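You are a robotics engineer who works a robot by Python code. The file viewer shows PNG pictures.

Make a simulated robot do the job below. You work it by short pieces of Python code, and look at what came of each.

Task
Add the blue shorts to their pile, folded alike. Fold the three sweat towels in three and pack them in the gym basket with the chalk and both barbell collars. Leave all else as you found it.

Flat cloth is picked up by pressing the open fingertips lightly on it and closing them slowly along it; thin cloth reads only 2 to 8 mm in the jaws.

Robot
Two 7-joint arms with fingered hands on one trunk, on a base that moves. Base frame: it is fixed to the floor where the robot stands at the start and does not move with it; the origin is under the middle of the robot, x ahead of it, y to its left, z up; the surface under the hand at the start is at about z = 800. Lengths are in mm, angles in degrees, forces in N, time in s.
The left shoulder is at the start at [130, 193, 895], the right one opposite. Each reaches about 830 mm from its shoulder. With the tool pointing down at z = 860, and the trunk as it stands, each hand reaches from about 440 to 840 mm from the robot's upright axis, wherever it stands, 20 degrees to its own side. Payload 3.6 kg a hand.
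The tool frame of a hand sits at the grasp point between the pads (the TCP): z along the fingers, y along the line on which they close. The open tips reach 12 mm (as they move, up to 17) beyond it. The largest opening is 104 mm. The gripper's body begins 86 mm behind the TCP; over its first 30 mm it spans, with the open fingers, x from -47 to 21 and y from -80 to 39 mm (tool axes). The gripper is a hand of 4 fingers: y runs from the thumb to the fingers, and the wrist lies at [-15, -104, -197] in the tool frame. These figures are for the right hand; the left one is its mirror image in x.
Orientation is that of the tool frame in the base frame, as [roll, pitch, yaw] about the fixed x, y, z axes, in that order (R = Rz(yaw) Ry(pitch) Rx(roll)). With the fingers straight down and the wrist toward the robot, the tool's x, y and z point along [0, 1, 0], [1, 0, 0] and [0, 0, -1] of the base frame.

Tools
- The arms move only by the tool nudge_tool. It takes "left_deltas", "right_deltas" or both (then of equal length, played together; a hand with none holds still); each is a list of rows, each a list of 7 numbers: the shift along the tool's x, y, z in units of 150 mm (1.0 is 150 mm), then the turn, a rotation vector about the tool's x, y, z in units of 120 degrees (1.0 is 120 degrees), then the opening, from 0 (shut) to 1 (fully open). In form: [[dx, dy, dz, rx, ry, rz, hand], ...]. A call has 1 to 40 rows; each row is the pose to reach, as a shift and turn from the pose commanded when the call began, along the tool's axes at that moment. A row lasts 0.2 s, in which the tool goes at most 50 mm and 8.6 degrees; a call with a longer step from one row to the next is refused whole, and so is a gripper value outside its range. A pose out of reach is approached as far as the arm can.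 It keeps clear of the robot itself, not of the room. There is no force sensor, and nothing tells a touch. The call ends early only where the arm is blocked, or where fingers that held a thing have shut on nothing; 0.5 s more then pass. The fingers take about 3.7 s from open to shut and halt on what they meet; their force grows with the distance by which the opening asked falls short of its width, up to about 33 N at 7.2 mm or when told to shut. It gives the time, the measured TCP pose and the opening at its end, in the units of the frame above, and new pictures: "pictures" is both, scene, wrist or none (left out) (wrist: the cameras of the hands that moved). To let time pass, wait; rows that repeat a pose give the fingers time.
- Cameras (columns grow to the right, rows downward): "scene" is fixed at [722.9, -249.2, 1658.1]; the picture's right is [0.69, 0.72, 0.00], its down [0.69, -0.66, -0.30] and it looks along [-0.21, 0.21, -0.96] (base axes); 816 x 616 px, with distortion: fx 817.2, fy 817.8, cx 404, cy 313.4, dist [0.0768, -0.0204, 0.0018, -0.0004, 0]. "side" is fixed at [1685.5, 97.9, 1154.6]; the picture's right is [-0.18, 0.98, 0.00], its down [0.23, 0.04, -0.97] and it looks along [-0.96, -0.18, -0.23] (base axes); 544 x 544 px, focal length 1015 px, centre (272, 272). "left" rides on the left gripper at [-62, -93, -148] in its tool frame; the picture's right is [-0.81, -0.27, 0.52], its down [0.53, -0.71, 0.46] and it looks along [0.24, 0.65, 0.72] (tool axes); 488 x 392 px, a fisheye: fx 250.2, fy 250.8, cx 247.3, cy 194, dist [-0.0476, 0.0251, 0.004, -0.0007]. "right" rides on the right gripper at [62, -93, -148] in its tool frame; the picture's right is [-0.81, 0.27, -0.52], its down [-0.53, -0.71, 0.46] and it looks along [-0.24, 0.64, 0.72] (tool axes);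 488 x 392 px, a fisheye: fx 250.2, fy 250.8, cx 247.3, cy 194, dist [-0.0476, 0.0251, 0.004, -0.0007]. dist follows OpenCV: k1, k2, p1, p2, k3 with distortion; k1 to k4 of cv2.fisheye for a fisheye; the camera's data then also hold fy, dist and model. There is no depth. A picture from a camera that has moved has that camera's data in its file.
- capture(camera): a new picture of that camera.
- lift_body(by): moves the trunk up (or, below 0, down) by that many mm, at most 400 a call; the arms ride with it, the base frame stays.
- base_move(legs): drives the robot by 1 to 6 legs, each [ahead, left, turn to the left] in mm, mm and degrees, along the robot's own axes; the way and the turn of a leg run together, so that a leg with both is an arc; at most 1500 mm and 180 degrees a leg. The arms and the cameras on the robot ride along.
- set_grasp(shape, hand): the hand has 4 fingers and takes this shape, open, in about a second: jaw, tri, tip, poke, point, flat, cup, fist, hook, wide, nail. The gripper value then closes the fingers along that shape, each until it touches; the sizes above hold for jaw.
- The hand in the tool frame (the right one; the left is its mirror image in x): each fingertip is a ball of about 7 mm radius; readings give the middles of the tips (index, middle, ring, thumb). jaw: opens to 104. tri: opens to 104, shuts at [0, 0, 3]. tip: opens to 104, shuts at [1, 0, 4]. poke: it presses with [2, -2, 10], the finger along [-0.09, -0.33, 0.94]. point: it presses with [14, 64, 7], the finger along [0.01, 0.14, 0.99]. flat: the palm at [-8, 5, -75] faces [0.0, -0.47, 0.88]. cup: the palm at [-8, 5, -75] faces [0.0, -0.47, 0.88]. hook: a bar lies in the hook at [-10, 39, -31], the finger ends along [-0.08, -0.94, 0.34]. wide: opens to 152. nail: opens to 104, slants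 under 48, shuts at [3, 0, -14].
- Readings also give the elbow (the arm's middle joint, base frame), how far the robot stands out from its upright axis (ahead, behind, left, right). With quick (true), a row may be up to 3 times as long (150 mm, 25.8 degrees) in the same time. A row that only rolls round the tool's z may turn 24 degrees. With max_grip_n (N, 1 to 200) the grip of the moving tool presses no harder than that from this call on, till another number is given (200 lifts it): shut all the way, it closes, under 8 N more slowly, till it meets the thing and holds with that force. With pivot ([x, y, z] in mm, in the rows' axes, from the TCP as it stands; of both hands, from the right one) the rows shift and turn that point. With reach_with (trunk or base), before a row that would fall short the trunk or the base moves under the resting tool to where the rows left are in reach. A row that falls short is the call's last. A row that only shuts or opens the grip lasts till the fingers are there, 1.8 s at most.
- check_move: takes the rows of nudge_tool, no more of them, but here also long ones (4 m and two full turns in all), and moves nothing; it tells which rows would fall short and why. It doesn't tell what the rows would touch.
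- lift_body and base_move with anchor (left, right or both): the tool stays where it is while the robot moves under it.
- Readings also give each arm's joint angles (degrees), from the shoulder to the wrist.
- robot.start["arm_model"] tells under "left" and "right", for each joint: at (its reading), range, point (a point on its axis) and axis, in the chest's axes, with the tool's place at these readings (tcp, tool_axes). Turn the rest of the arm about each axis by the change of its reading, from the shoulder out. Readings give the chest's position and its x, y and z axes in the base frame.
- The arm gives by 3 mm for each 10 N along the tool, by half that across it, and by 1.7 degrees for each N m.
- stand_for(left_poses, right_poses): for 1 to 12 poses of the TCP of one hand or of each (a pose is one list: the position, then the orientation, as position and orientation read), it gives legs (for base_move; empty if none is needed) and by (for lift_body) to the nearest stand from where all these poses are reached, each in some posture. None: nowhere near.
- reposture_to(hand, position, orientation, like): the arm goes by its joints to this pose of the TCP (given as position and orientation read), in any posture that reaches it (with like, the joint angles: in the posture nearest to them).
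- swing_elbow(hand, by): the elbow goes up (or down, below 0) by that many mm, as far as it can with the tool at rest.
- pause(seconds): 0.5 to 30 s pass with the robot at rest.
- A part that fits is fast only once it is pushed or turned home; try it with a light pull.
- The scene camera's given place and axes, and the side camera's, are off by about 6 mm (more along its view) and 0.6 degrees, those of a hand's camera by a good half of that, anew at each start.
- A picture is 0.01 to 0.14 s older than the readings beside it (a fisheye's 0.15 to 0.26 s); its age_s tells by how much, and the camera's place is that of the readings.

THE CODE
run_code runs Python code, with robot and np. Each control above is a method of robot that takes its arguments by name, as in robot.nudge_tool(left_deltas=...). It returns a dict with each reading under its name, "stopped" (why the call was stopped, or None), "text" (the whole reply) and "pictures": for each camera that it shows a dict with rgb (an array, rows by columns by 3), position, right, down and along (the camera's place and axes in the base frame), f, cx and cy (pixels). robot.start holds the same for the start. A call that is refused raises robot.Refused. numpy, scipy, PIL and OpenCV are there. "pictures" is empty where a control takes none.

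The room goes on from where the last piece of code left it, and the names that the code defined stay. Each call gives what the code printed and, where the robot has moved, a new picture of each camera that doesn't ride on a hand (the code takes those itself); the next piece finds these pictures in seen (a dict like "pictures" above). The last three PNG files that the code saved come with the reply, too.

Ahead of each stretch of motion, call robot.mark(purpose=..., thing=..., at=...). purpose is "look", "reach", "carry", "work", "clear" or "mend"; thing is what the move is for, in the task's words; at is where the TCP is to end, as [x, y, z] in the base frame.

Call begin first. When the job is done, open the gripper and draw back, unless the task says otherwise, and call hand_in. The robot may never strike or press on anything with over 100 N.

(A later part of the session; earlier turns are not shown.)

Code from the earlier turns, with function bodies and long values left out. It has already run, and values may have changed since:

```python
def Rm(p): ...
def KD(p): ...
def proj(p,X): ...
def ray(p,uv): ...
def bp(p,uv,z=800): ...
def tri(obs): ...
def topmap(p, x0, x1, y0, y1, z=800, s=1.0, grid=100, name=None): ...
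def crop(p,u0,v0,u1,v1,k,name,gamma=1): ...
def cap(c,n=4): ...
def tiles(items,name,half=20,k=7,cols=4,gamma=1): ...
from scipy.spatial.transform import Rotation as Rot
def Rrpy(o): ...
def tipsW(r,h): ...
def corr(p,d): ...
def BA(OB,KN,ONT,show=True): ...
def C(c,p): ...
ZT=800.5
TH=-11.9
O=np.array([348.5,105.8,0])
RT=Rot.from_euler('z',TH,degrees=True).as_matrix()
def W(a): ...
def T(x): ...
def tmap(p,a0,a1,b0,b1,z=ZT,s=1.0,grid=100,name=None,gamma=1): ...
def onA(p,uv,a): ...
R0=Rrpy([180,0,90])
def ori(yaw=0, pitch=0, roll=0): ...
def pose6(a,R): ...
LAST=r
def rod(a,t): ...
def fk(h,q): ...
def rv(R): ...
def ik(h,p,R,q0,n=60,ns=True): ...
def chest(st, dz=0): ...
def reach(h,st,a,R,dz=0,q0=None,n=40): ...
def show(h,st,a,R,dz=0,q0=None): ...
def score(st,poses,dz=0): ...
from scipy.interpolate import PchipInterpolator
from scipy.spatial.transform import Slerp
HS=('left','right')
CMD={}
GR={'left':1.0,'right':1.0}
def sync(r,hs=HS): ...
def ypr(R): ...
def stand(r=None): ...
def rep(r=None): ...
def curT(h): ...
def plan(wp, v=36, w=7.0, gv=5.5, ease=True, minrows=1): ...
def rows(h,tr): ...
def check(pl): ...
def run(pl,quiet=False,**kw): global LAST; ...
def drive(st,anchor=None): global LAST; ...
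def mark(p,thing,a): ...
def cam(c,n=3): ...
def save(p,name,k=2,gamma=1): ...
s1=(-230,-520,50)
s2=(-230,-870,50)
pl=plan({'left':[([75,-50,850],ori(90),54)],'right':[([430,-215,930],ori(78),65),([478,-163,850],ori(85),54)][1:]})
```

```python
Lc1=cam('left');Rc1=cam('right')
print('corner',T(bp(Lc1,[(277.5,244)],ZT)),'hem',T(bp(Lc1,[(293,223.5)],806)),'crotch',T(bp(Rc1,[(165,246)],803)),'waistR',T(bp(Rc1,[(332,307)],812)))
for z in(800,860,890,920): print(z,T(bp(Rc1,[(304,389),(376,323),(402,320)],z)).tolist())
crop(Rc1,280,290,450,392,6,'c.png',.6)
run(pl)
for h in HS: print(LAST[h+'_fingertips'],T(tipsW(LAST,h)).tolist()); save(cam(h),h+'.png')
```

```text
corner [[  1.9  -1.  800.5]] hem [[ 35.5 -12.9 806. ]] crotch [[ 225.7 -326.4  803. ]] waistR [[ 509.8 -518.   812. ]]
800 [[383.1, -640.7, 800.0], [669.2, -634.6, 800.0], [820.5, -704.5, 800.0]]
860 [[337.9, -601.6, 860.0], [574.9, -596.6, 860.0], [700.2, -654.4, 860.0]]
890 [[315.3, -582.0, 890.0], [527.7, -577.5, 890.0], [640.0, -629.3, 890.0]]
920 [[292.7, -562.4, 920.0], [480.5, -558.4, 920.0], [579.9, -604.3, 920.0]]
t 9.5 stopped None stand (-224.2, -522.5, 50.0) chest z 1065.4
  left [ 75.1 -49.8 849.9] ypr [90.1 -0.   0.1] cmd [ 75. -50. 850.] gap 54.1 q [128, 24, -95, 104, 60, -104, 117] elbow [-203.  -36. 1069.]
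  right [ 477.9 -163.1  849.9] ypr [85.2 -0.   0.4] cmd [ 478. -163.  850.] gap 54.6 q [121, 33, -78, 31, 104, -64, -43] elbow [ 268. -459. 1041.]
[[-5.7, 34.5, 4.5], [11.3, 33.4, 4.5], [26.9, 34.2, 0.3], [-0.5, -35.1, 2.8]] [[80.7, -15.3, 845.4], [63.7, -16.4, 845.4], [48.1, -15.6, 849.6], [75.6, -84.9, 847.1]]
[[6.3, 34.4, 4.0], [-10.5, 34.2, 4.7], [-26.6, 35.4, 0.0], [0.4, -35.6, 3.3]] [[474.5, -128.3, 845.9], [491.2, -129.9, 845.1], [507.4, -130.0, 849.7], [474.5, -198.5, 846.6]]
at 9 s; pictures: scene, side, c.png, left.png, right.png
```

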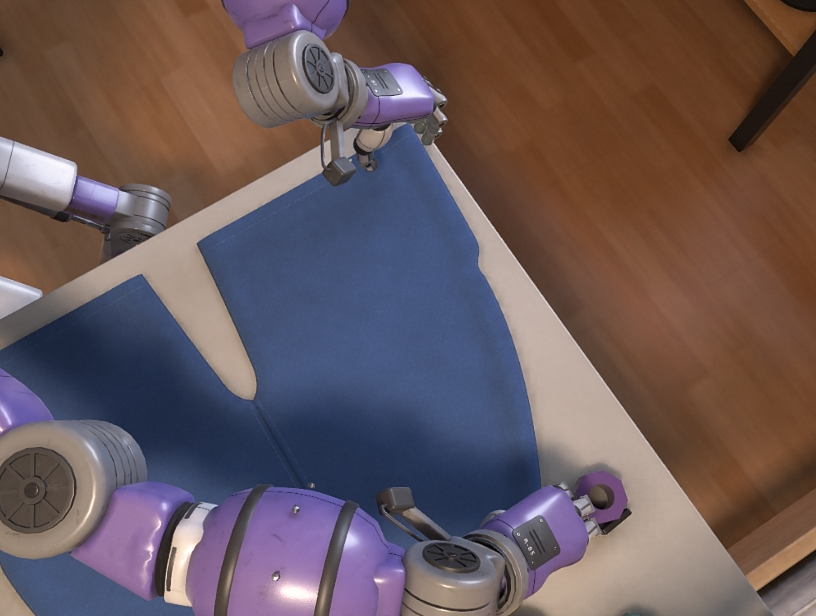

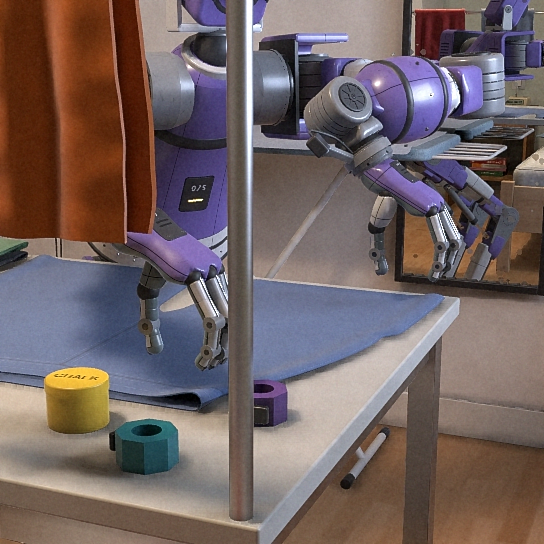

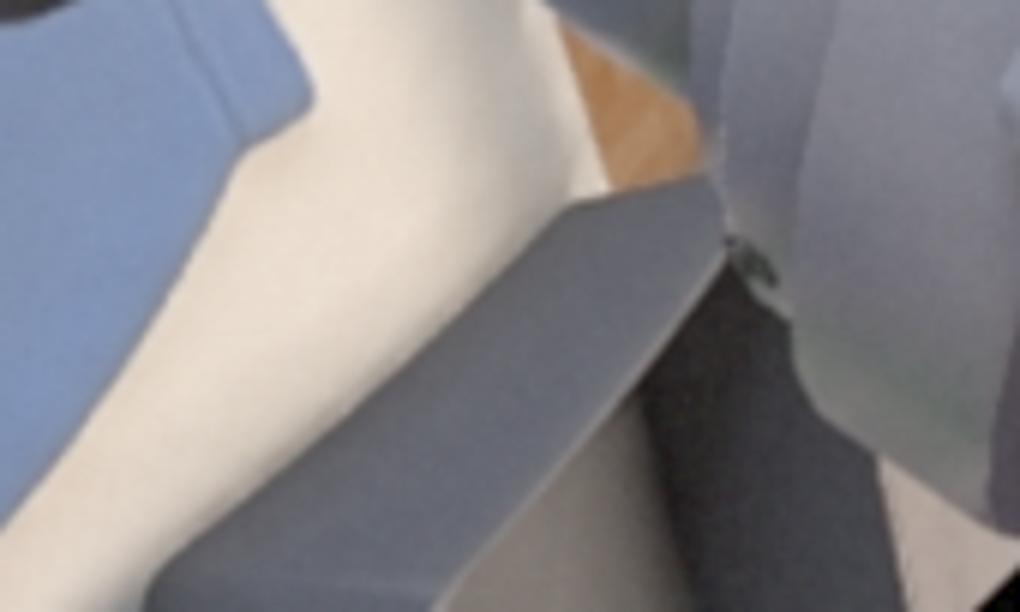

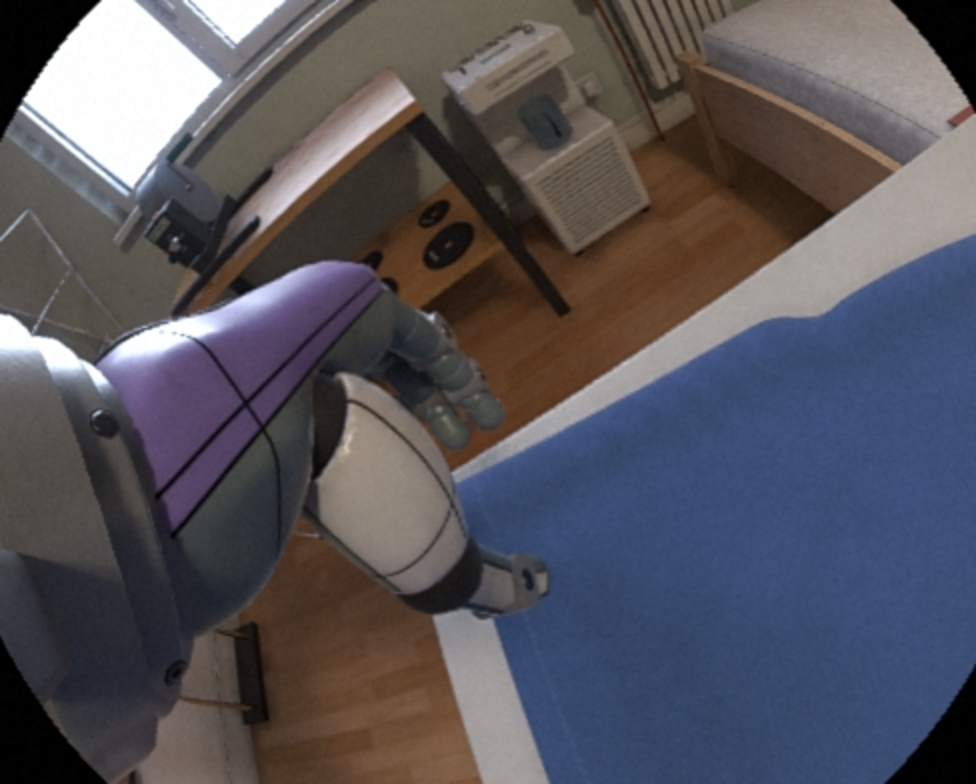

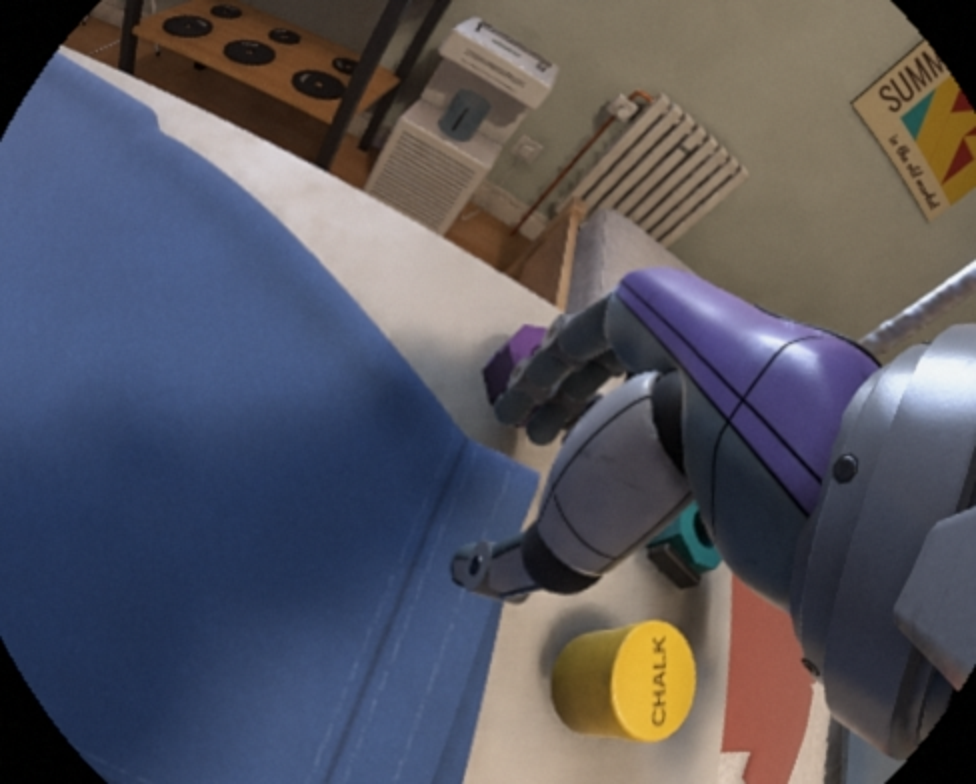

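```python
pl=plan({'left':[([75,-55,811],ori(90,1.2),54)],'right':[([476,-168,811],ori(85,1.2),54)]},v=14)
run(pl)
for h in HS: print(LAST[h+'_fingertips'],T(tipsW(LAST,h)).tolist())
a=cam('left');b=cam('right');d=cam('side')
crop(a,180,150,380,350,4,'a.png');crop(b,150,150,350,350,4,'b.png');crop(d,100,220,500,440,3,'c.png')
```

```text
t 11.0 stopped None stand (-224.2, -522.5, 50.0) chest z 1065.5
  left [ 75.5 -55.7 813.5] ypr [90.1  1.1 -0.2] cmd [ 75. -55. 811.] gap 53.6 q [124, 23, -98, 104, 55, -103, 120] elbow [-198.  -38. 1047.]
  right [ 476.4 -168.5  814.3] ypr [85.   1.2  0.1] cmd [ 476. -168.  811.] gap 54.6 q [116, 36, -76, 36, 104, -59, -43] elbow [ 273. -477. 1019.]
[[-5.7, 34.5, 4.5], [11.3, 33.4, 4.5], [26.9, 34.2, 0.3], [1.0, -33.7, 3.2]] [[81.2, -21.1, 809.7], [64.2, -22.3, 809.6], [48.6, -21.6, 813.8], [74.6, -89.4, 809.7]]
[[6.3, 34.4, 4.0], [-10.5, 34.2, 4.7], [-26.6, 35.4, 0.0], [0.4, -35.6, 3.3]] [[473.1, -133.6, 811.0], [489.8, -135.2, 810.3], [506.0, -135.6, 815.0], [472.9, -203.8, 810.3]]
at 11 s; pictures: scene, side, a.png, b.png, c.png
```

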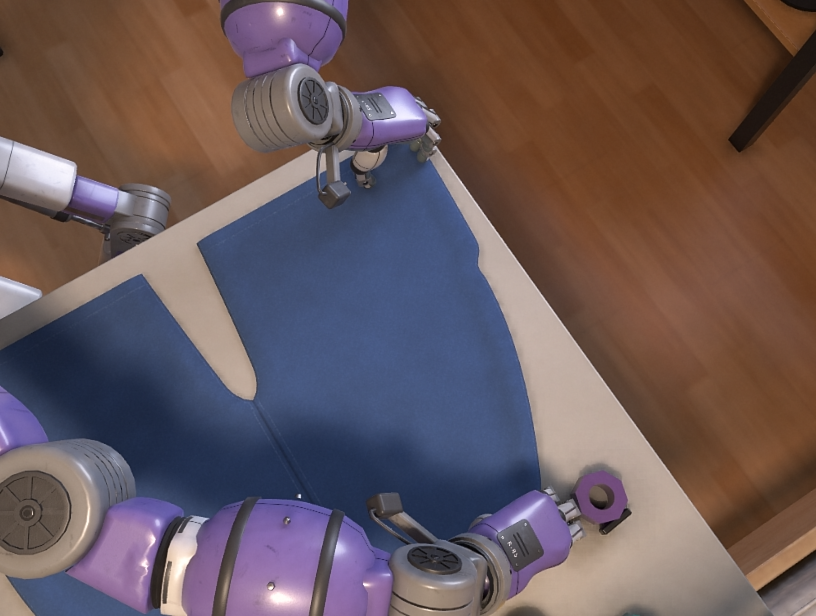

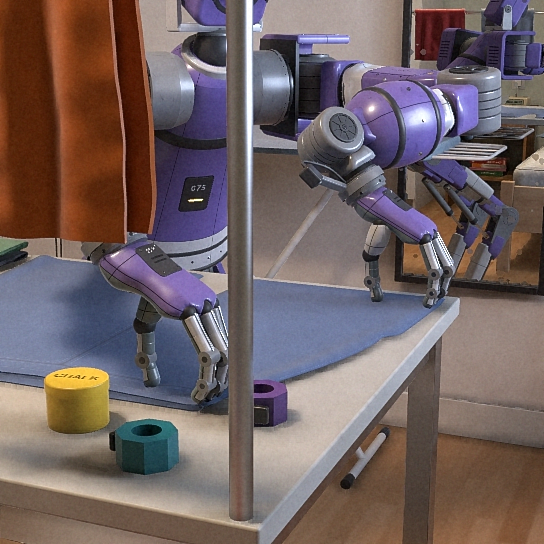

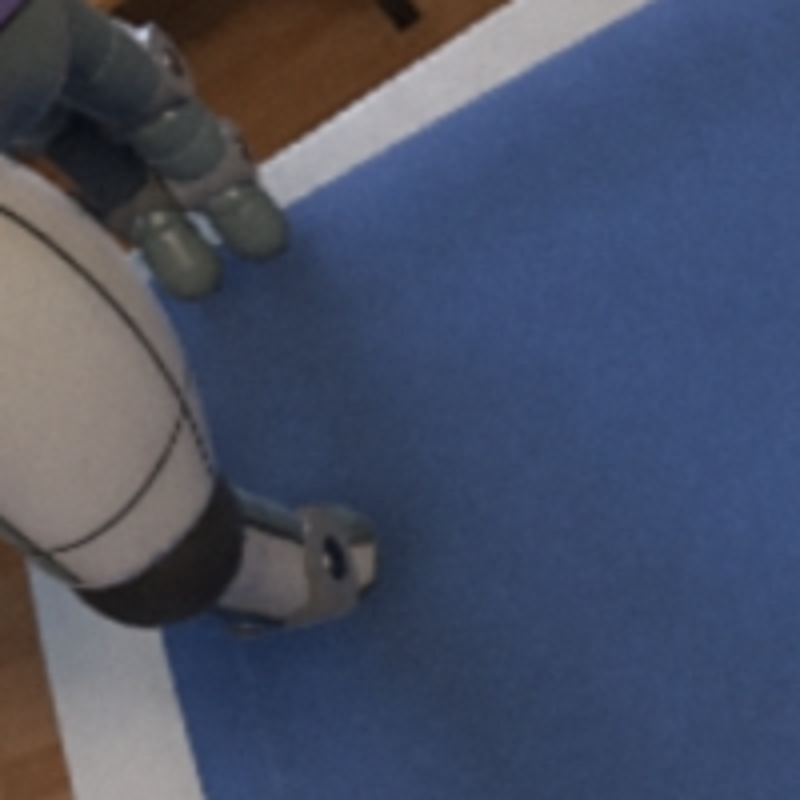

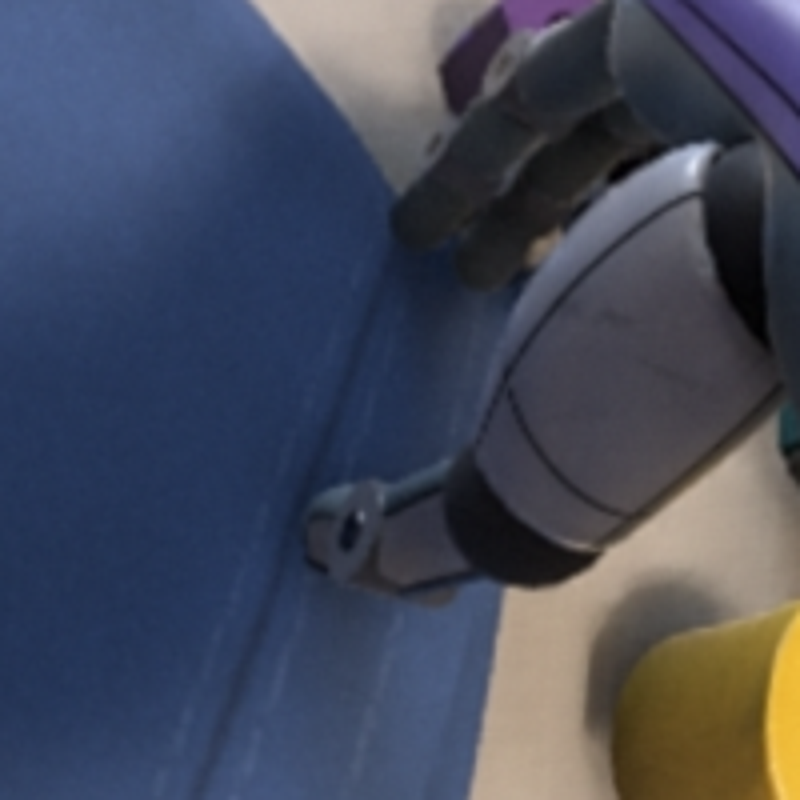

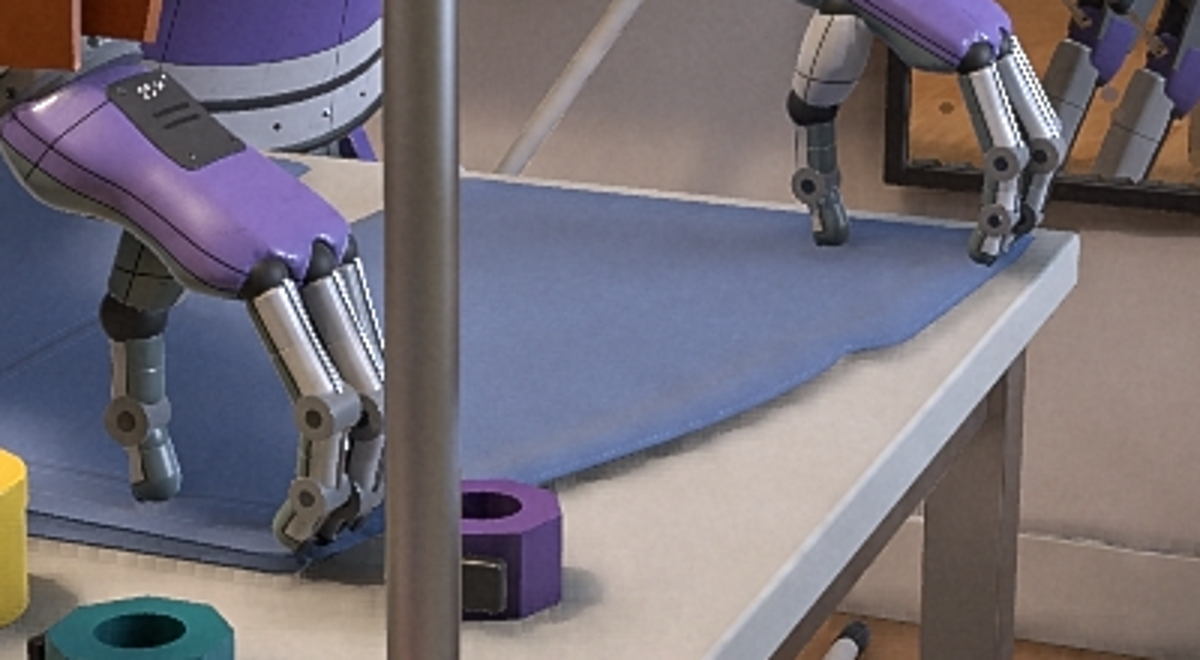

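```python
def pinch(hs,fix='thumb',gv=4.0,dz=0,frac=1.0):
    wp={}
    for h in hs:
        y=RT.T@CMD[h][1][:,1]; y[2]=0; y/=np.linalg.norm(y); s={'thumb':-1,'fingers':1,None:0}[fix if not isinstance(fix,dict) else fix[h]]
        wp[h]=[(curT(h)+s*frac*y*(GR[h]*104-3)/2+[0,0,dz],None,0)]
    pl=plan(wp,gv=gv,ease=False)
    for h in hs: pl[h]+= [pl[h][-1]]*2
    return run(pl)
mark('work','blue shorts',[476,-194,812])
pinch(HS)
for h in HS: print(LAST[h+'_fingertips'],T(tipsW(LAST,h)).tolist())
def zoom3():
    a=cam('left');b=cam('right');d=cam('side')
    crop(a,160,140,380,360,4,'a.png',.8);crop(b,120,140,340,360,4,'b.png',.8);crop(d,0,150,500,460,2.6,'c.png')
zoom3()
```

```text
t 14.7 stopped None stand (-224.2, -522.5, 50.0) chest z 1063.9
  left [ 75.3 -81.6 813.4] ypr [90.   1.4 -0.3] cmd [ 75.  -80.5 811. ] gap 5.9 q [127, 21, -100, 107, 58, -104, 126] elbow [-184.  -44. 1055.]
  right [ 473.4 -193.3  814. ] ypr [85.   1.5  0.2] cmd [ 473.8 -193.4  811. ] gap 3.5 q [115, 43, -76, 47, 103, -58, -39] elbow [ 283. -516. 1014.]
[[-5.4, 15.1, 4.4], [10.6, 10.7, 3.3], [27.1, 6.8, -0.1], [-0.2, 3.5, -1.7]] [[80.8, -66.4, 809.4], [64.8, -70.8, 810.3], [48.2, -74.8, 813.5], [75.5, -78.2, 815.2]]
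[[6.9, 10.8, 2.9], [-12.1, 9.5, 3.6], [-26.9, 4.3, -0.2], [1.0, 4.6, -1.9]] [[467.5, -181.9, 811.4], [486.3, -184.8, 810.6], [500.6, -191.4, 814.2], [472.8, -188.7, 816.0]]
at 15 s; pictures: scene, side, a.png, b.png, c.png
```

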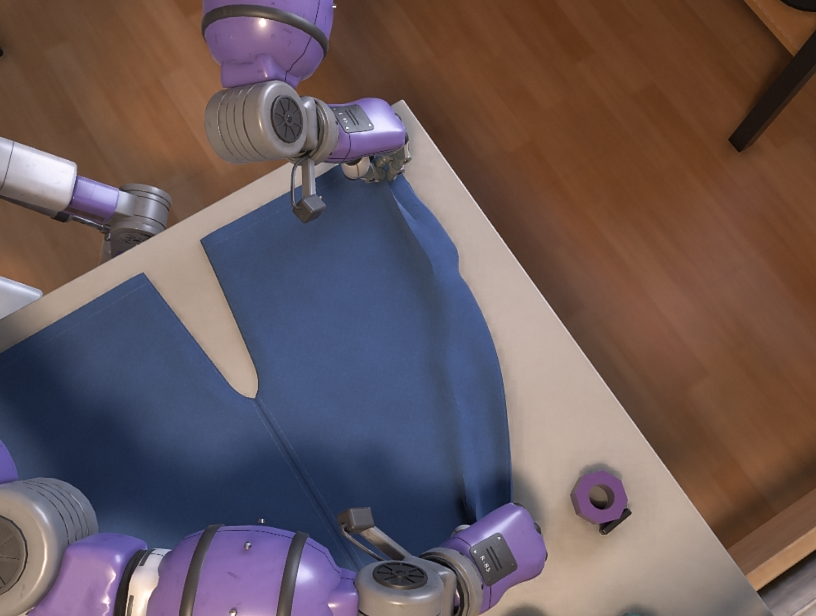

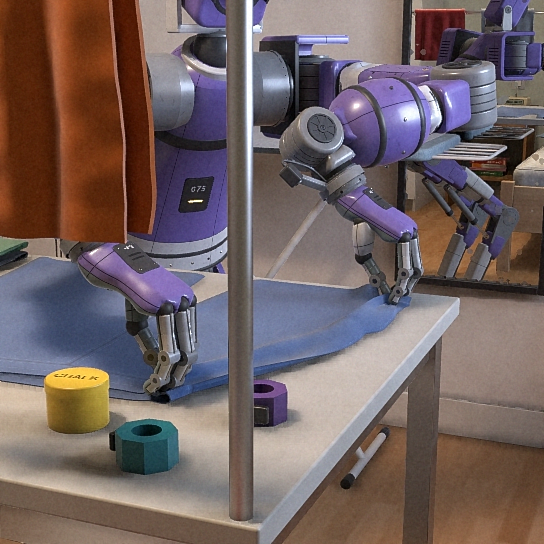

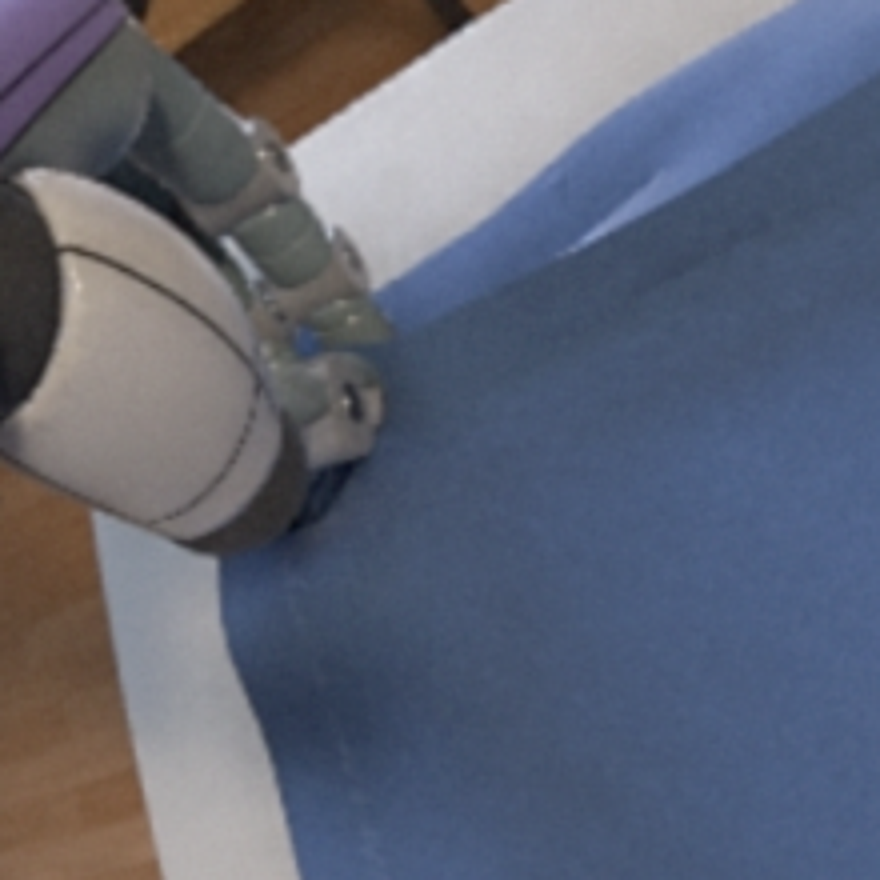

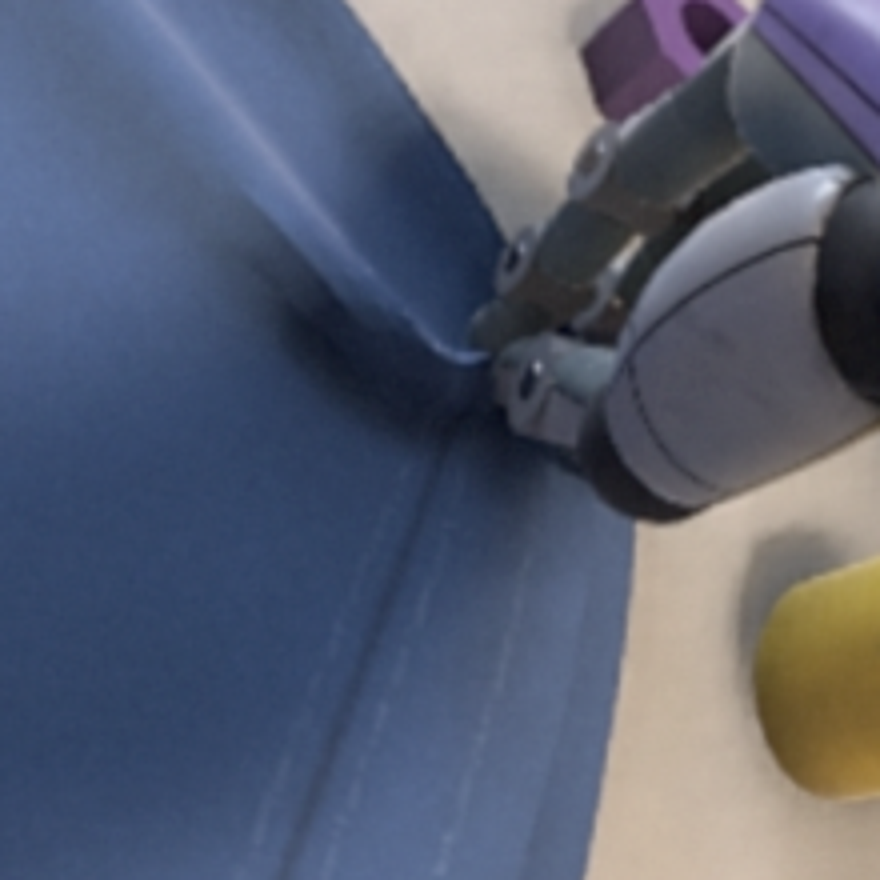

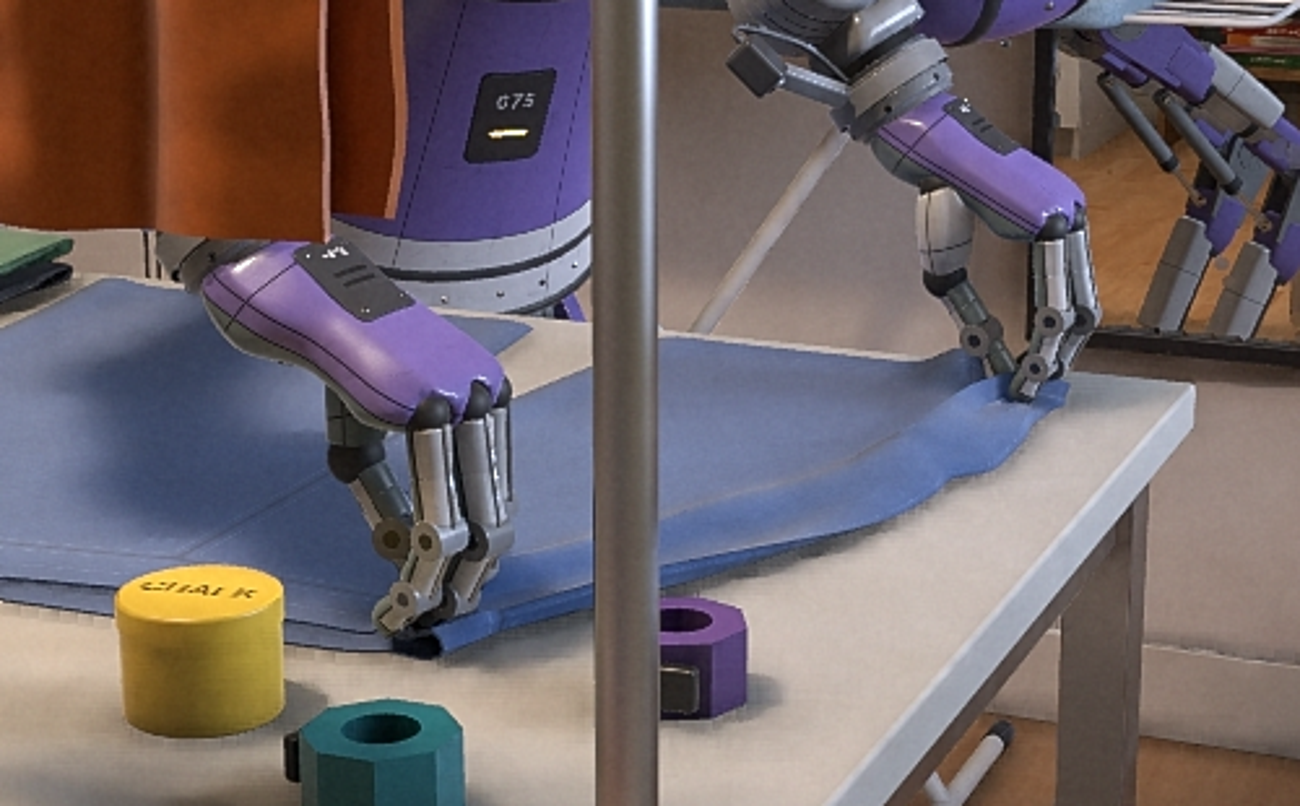

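```python
mark('work','blue shorts',[478,-465,830])
pl=plan({'left':[([77,-90,845],ori(88,3),0),([82,-125,890],ori(84,6),0)],'right':[([473,-203,845],ori(84,3),0),([470,-240,890],ori(82,6),0)]},v=22)
run(pl); zoom3()
```

```text
t 16.4 stopped None stand (-224.2, -522.5, 50.0) chest z 1065.4
  left [  82.2 -125.   889.7] ypr [83.9  6.2 -0.1] cmd [  82. -125.  890.] gap 4.6 q [146, 14, -107, 113, 72, -100, 131] elbow [-164.  -75. 1157.]
  right [ 469.7 -240.8  889.7] ypr [81.9  5.8  0. ] cmd [ 470. -240.  890.] gap 3.4 q [120, 58, -77, 67, 103, -58, -28] elbow [ 291. -592. 1044.]
at 17 s; pictures: scene, side, a.png, b.png, c.png
```

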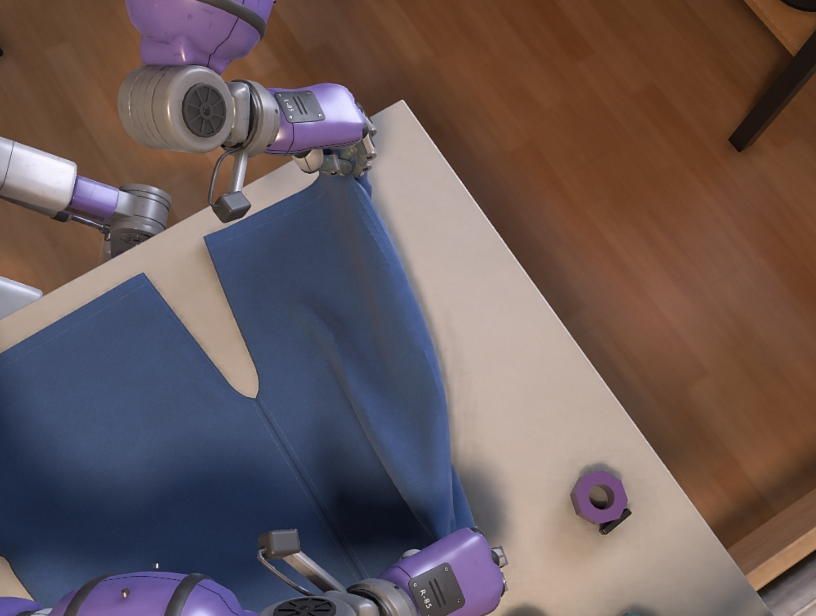

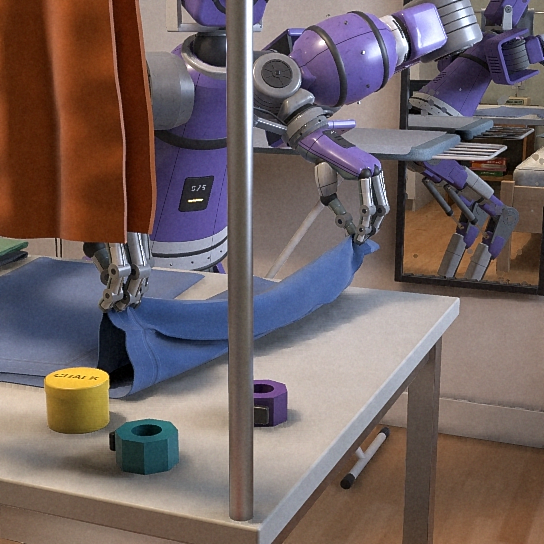

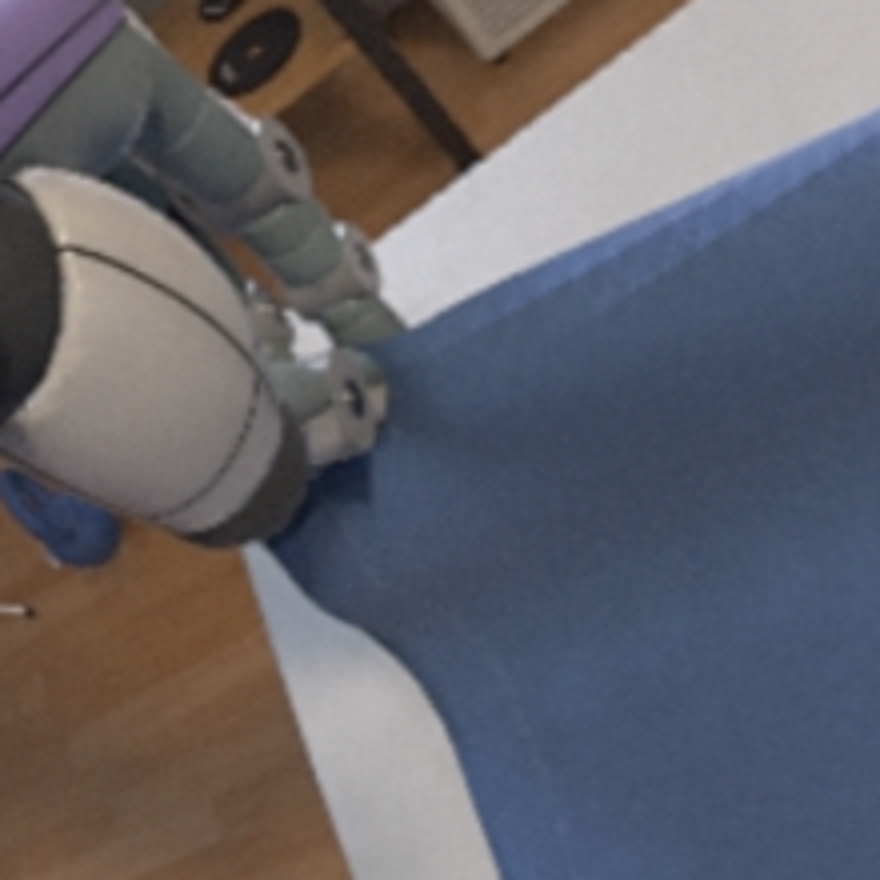

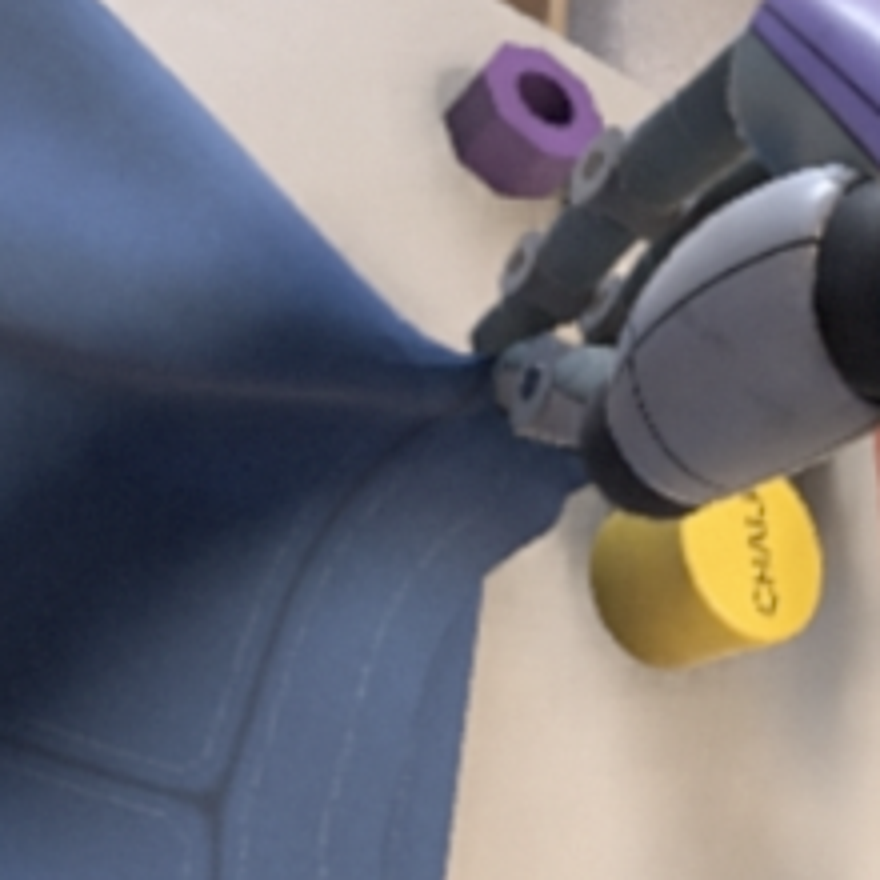

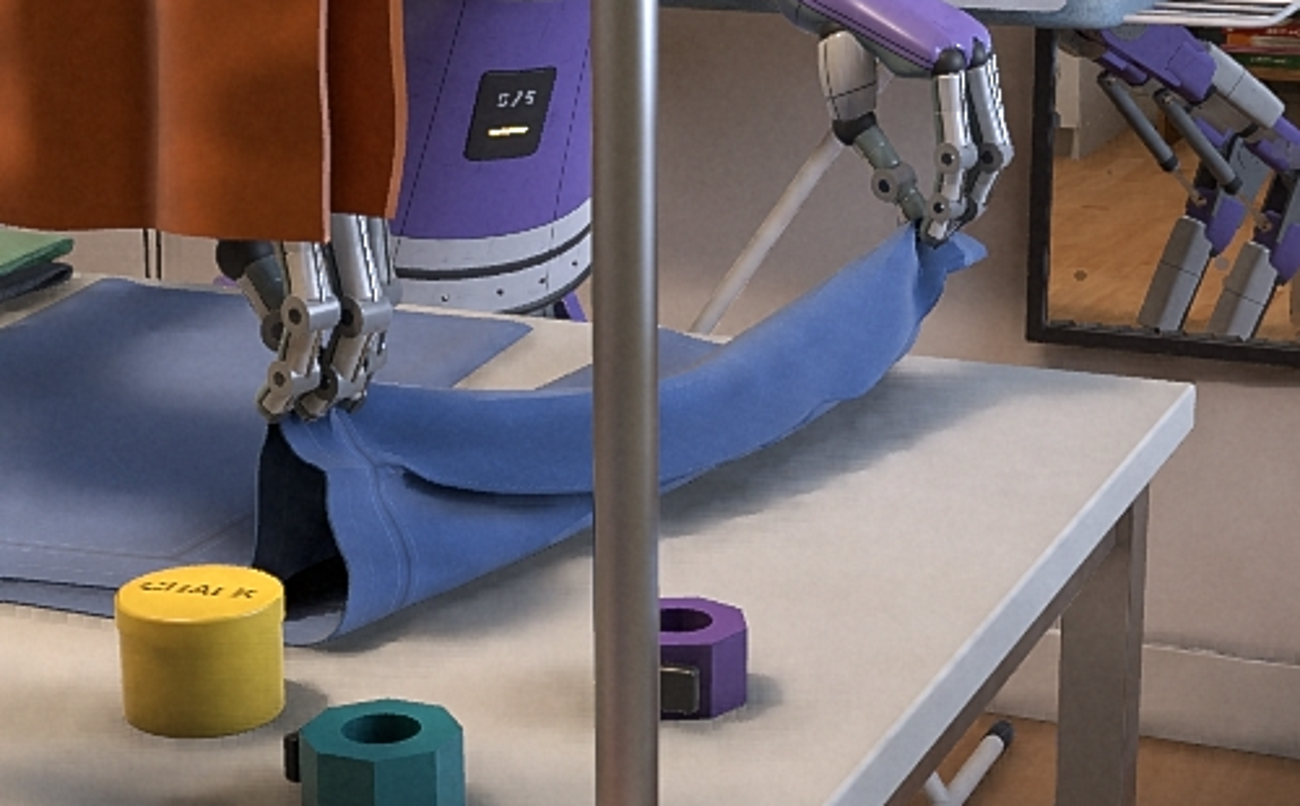

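```python
pl=plan({'left':[([90,-170,915],ori(78,10),0),([95,-228,910],ori(70,14),0)],'right':[([468,-310,915],ori(76,12),0),([467,-388,895],ori(68,18),0)]},v=30)
show('left',s1,[95,-228,910],ori(70,14)); show('right',(-228,-840,50),[467,-388,895],ori(68,18))
c=check(pl)
if 'every row' in c['text']:
    run(pl); zoom3()
```

```text
left (-230, -520, 50) [95, -228, 910] err 0 q [ 152   -2 -104  120   74 -103  138] margin 12 j6 elbow [-109. -136. 1190.]
right (-228, -840, 50) [467, -388, 895] err 0 q [117  36 -72  52  81 -41  -5] margin 50 j4 elbow [ 274. -790. 1025.]
rows 7 every row is in reach
left fingertips at the last pose, as now bent (base frame): [[409.0, -129.0, 908.0], [390.0, -122.0, 909.0], [375.0, -118.0, 911.0], [398.0, -135.0, 913.0]]
right fingertips at the last pose, as now bent (base frame): [[726.0, -357.0, 894.0], [741.0, -369.0, 895.0], [751.0, -382.0, 896.0], [726.0, -367.0, 898.0]]
t 19.0 stopped None stand (-224.2, -522.5, 50.0) chest z 1064.7
  left [  95.4 -228.8  910. ] ypr [69.9 14.   0.1] cmd [  95. -228.  910.] gap 4.5 q [150, -1, -102, 120, 72, -106, 137] elbow [-108. -131. 1178.]
  right [ 466.3 -388.8  894.4] ypr [68.1 17.9  0. ] cmd [ 467. -388.  895.] gap 3.2 q [110, 91, -75, 96, 109, -36, -23] elbow [ 230. -762. 1055.]
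at 19 s; pictures: scene, side, a.png, b.png, c.png
```

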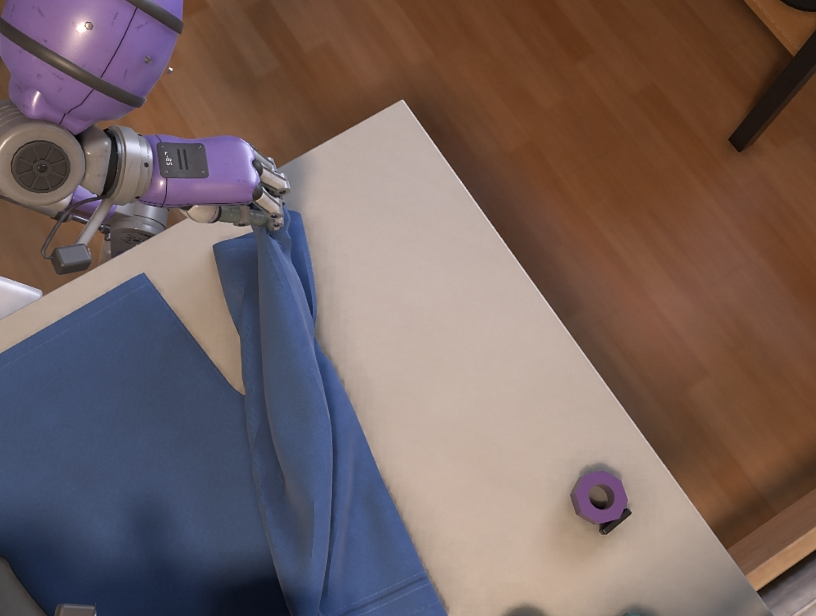

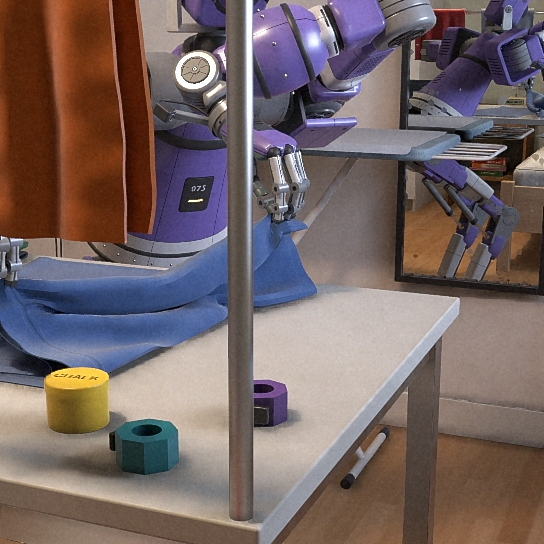

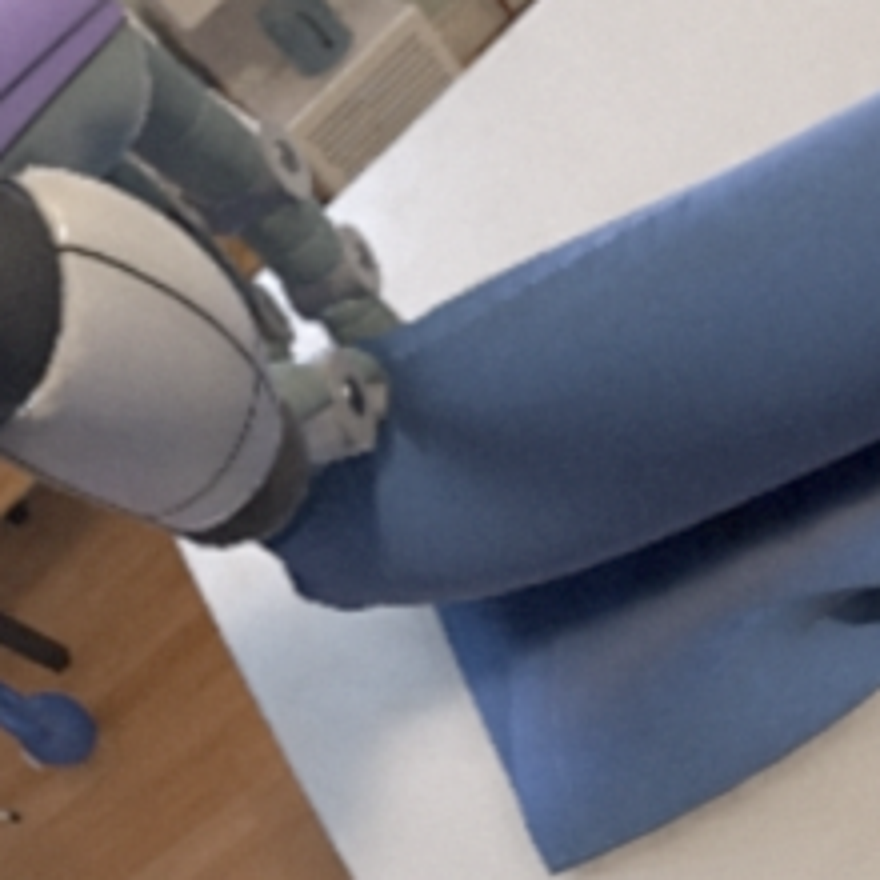

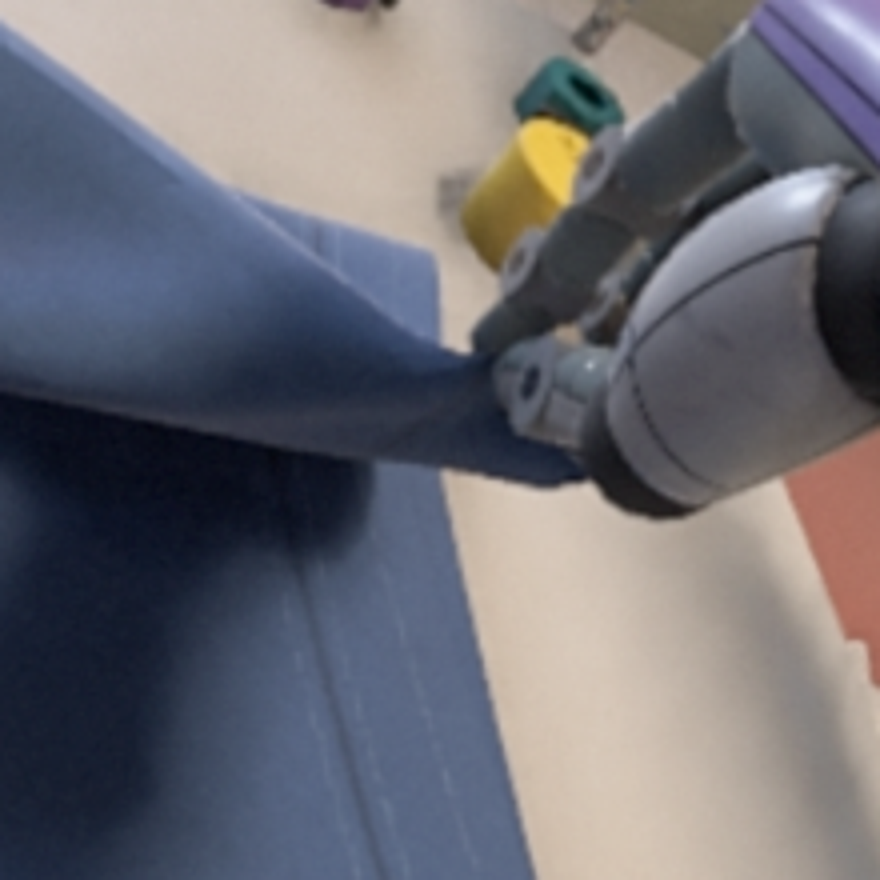

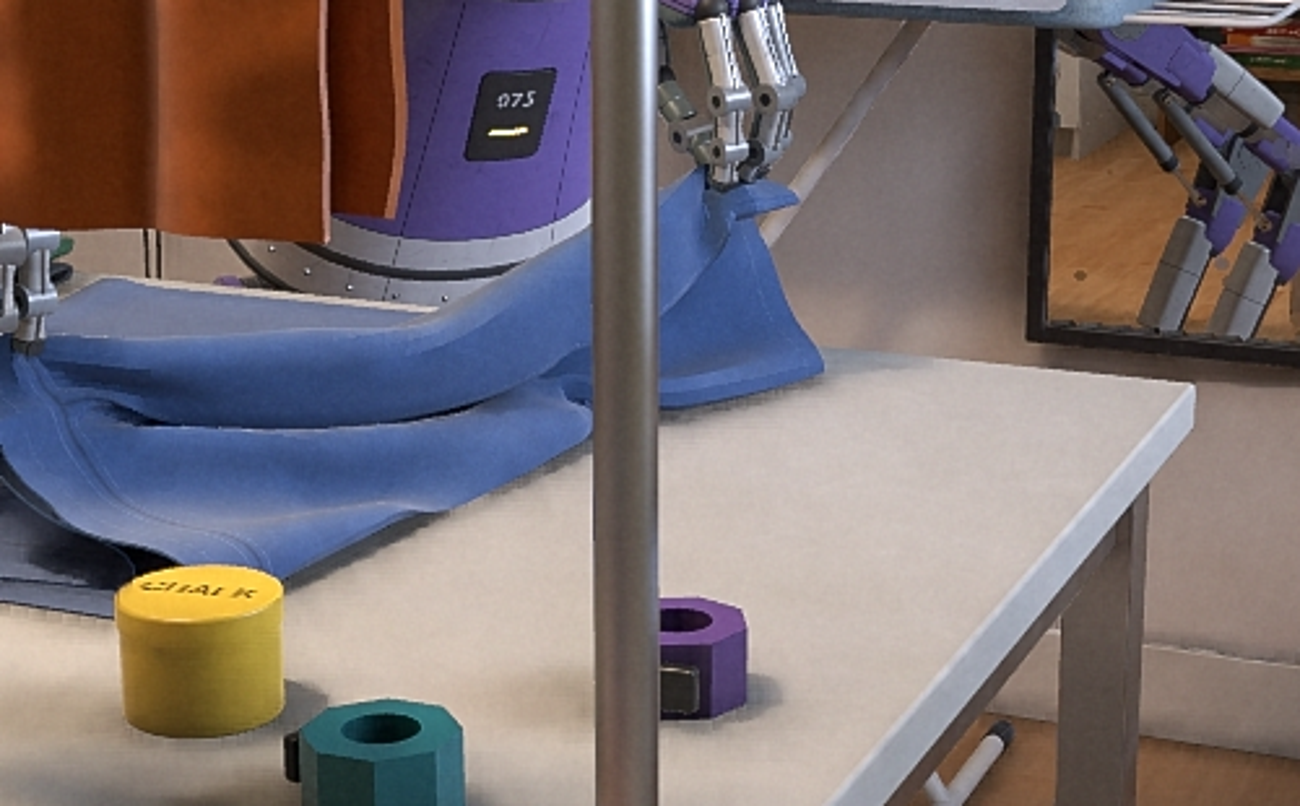

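```python
mark('work','blue shorts',[75,-575,835])
drive((-226,-838,50),anchor='right')
for h in HS: save(cam(h),h+'.png')
tmap(cam('scene'),-50,600,-700,0,z=805,s=1.3,name='a.png')
```

```text
t 25.9 stopped None stand (-228.4, -837.6, 50.0) chest z 1065.0
  left [  91.2 -543.1  910. ] ypr [70.2 14.   0.1] cmd [  91.2 -543.1  910. ] gap 4.3 q [150, -1, -102, 120, 72, -106, 137] elbow [-112. -446. 1178.]
  right [ 465.  -386.8  895.3] ypr [68.1 18.2  0.1] cmd [ 465.  -386.8  895.3] gap 3.2 q [120, 36, -77, 51, 85, -39, -6] elbow [ 270. -789. 1033.]
at 26 s; pictures: scene, side, left.png, right.png, a.png
```

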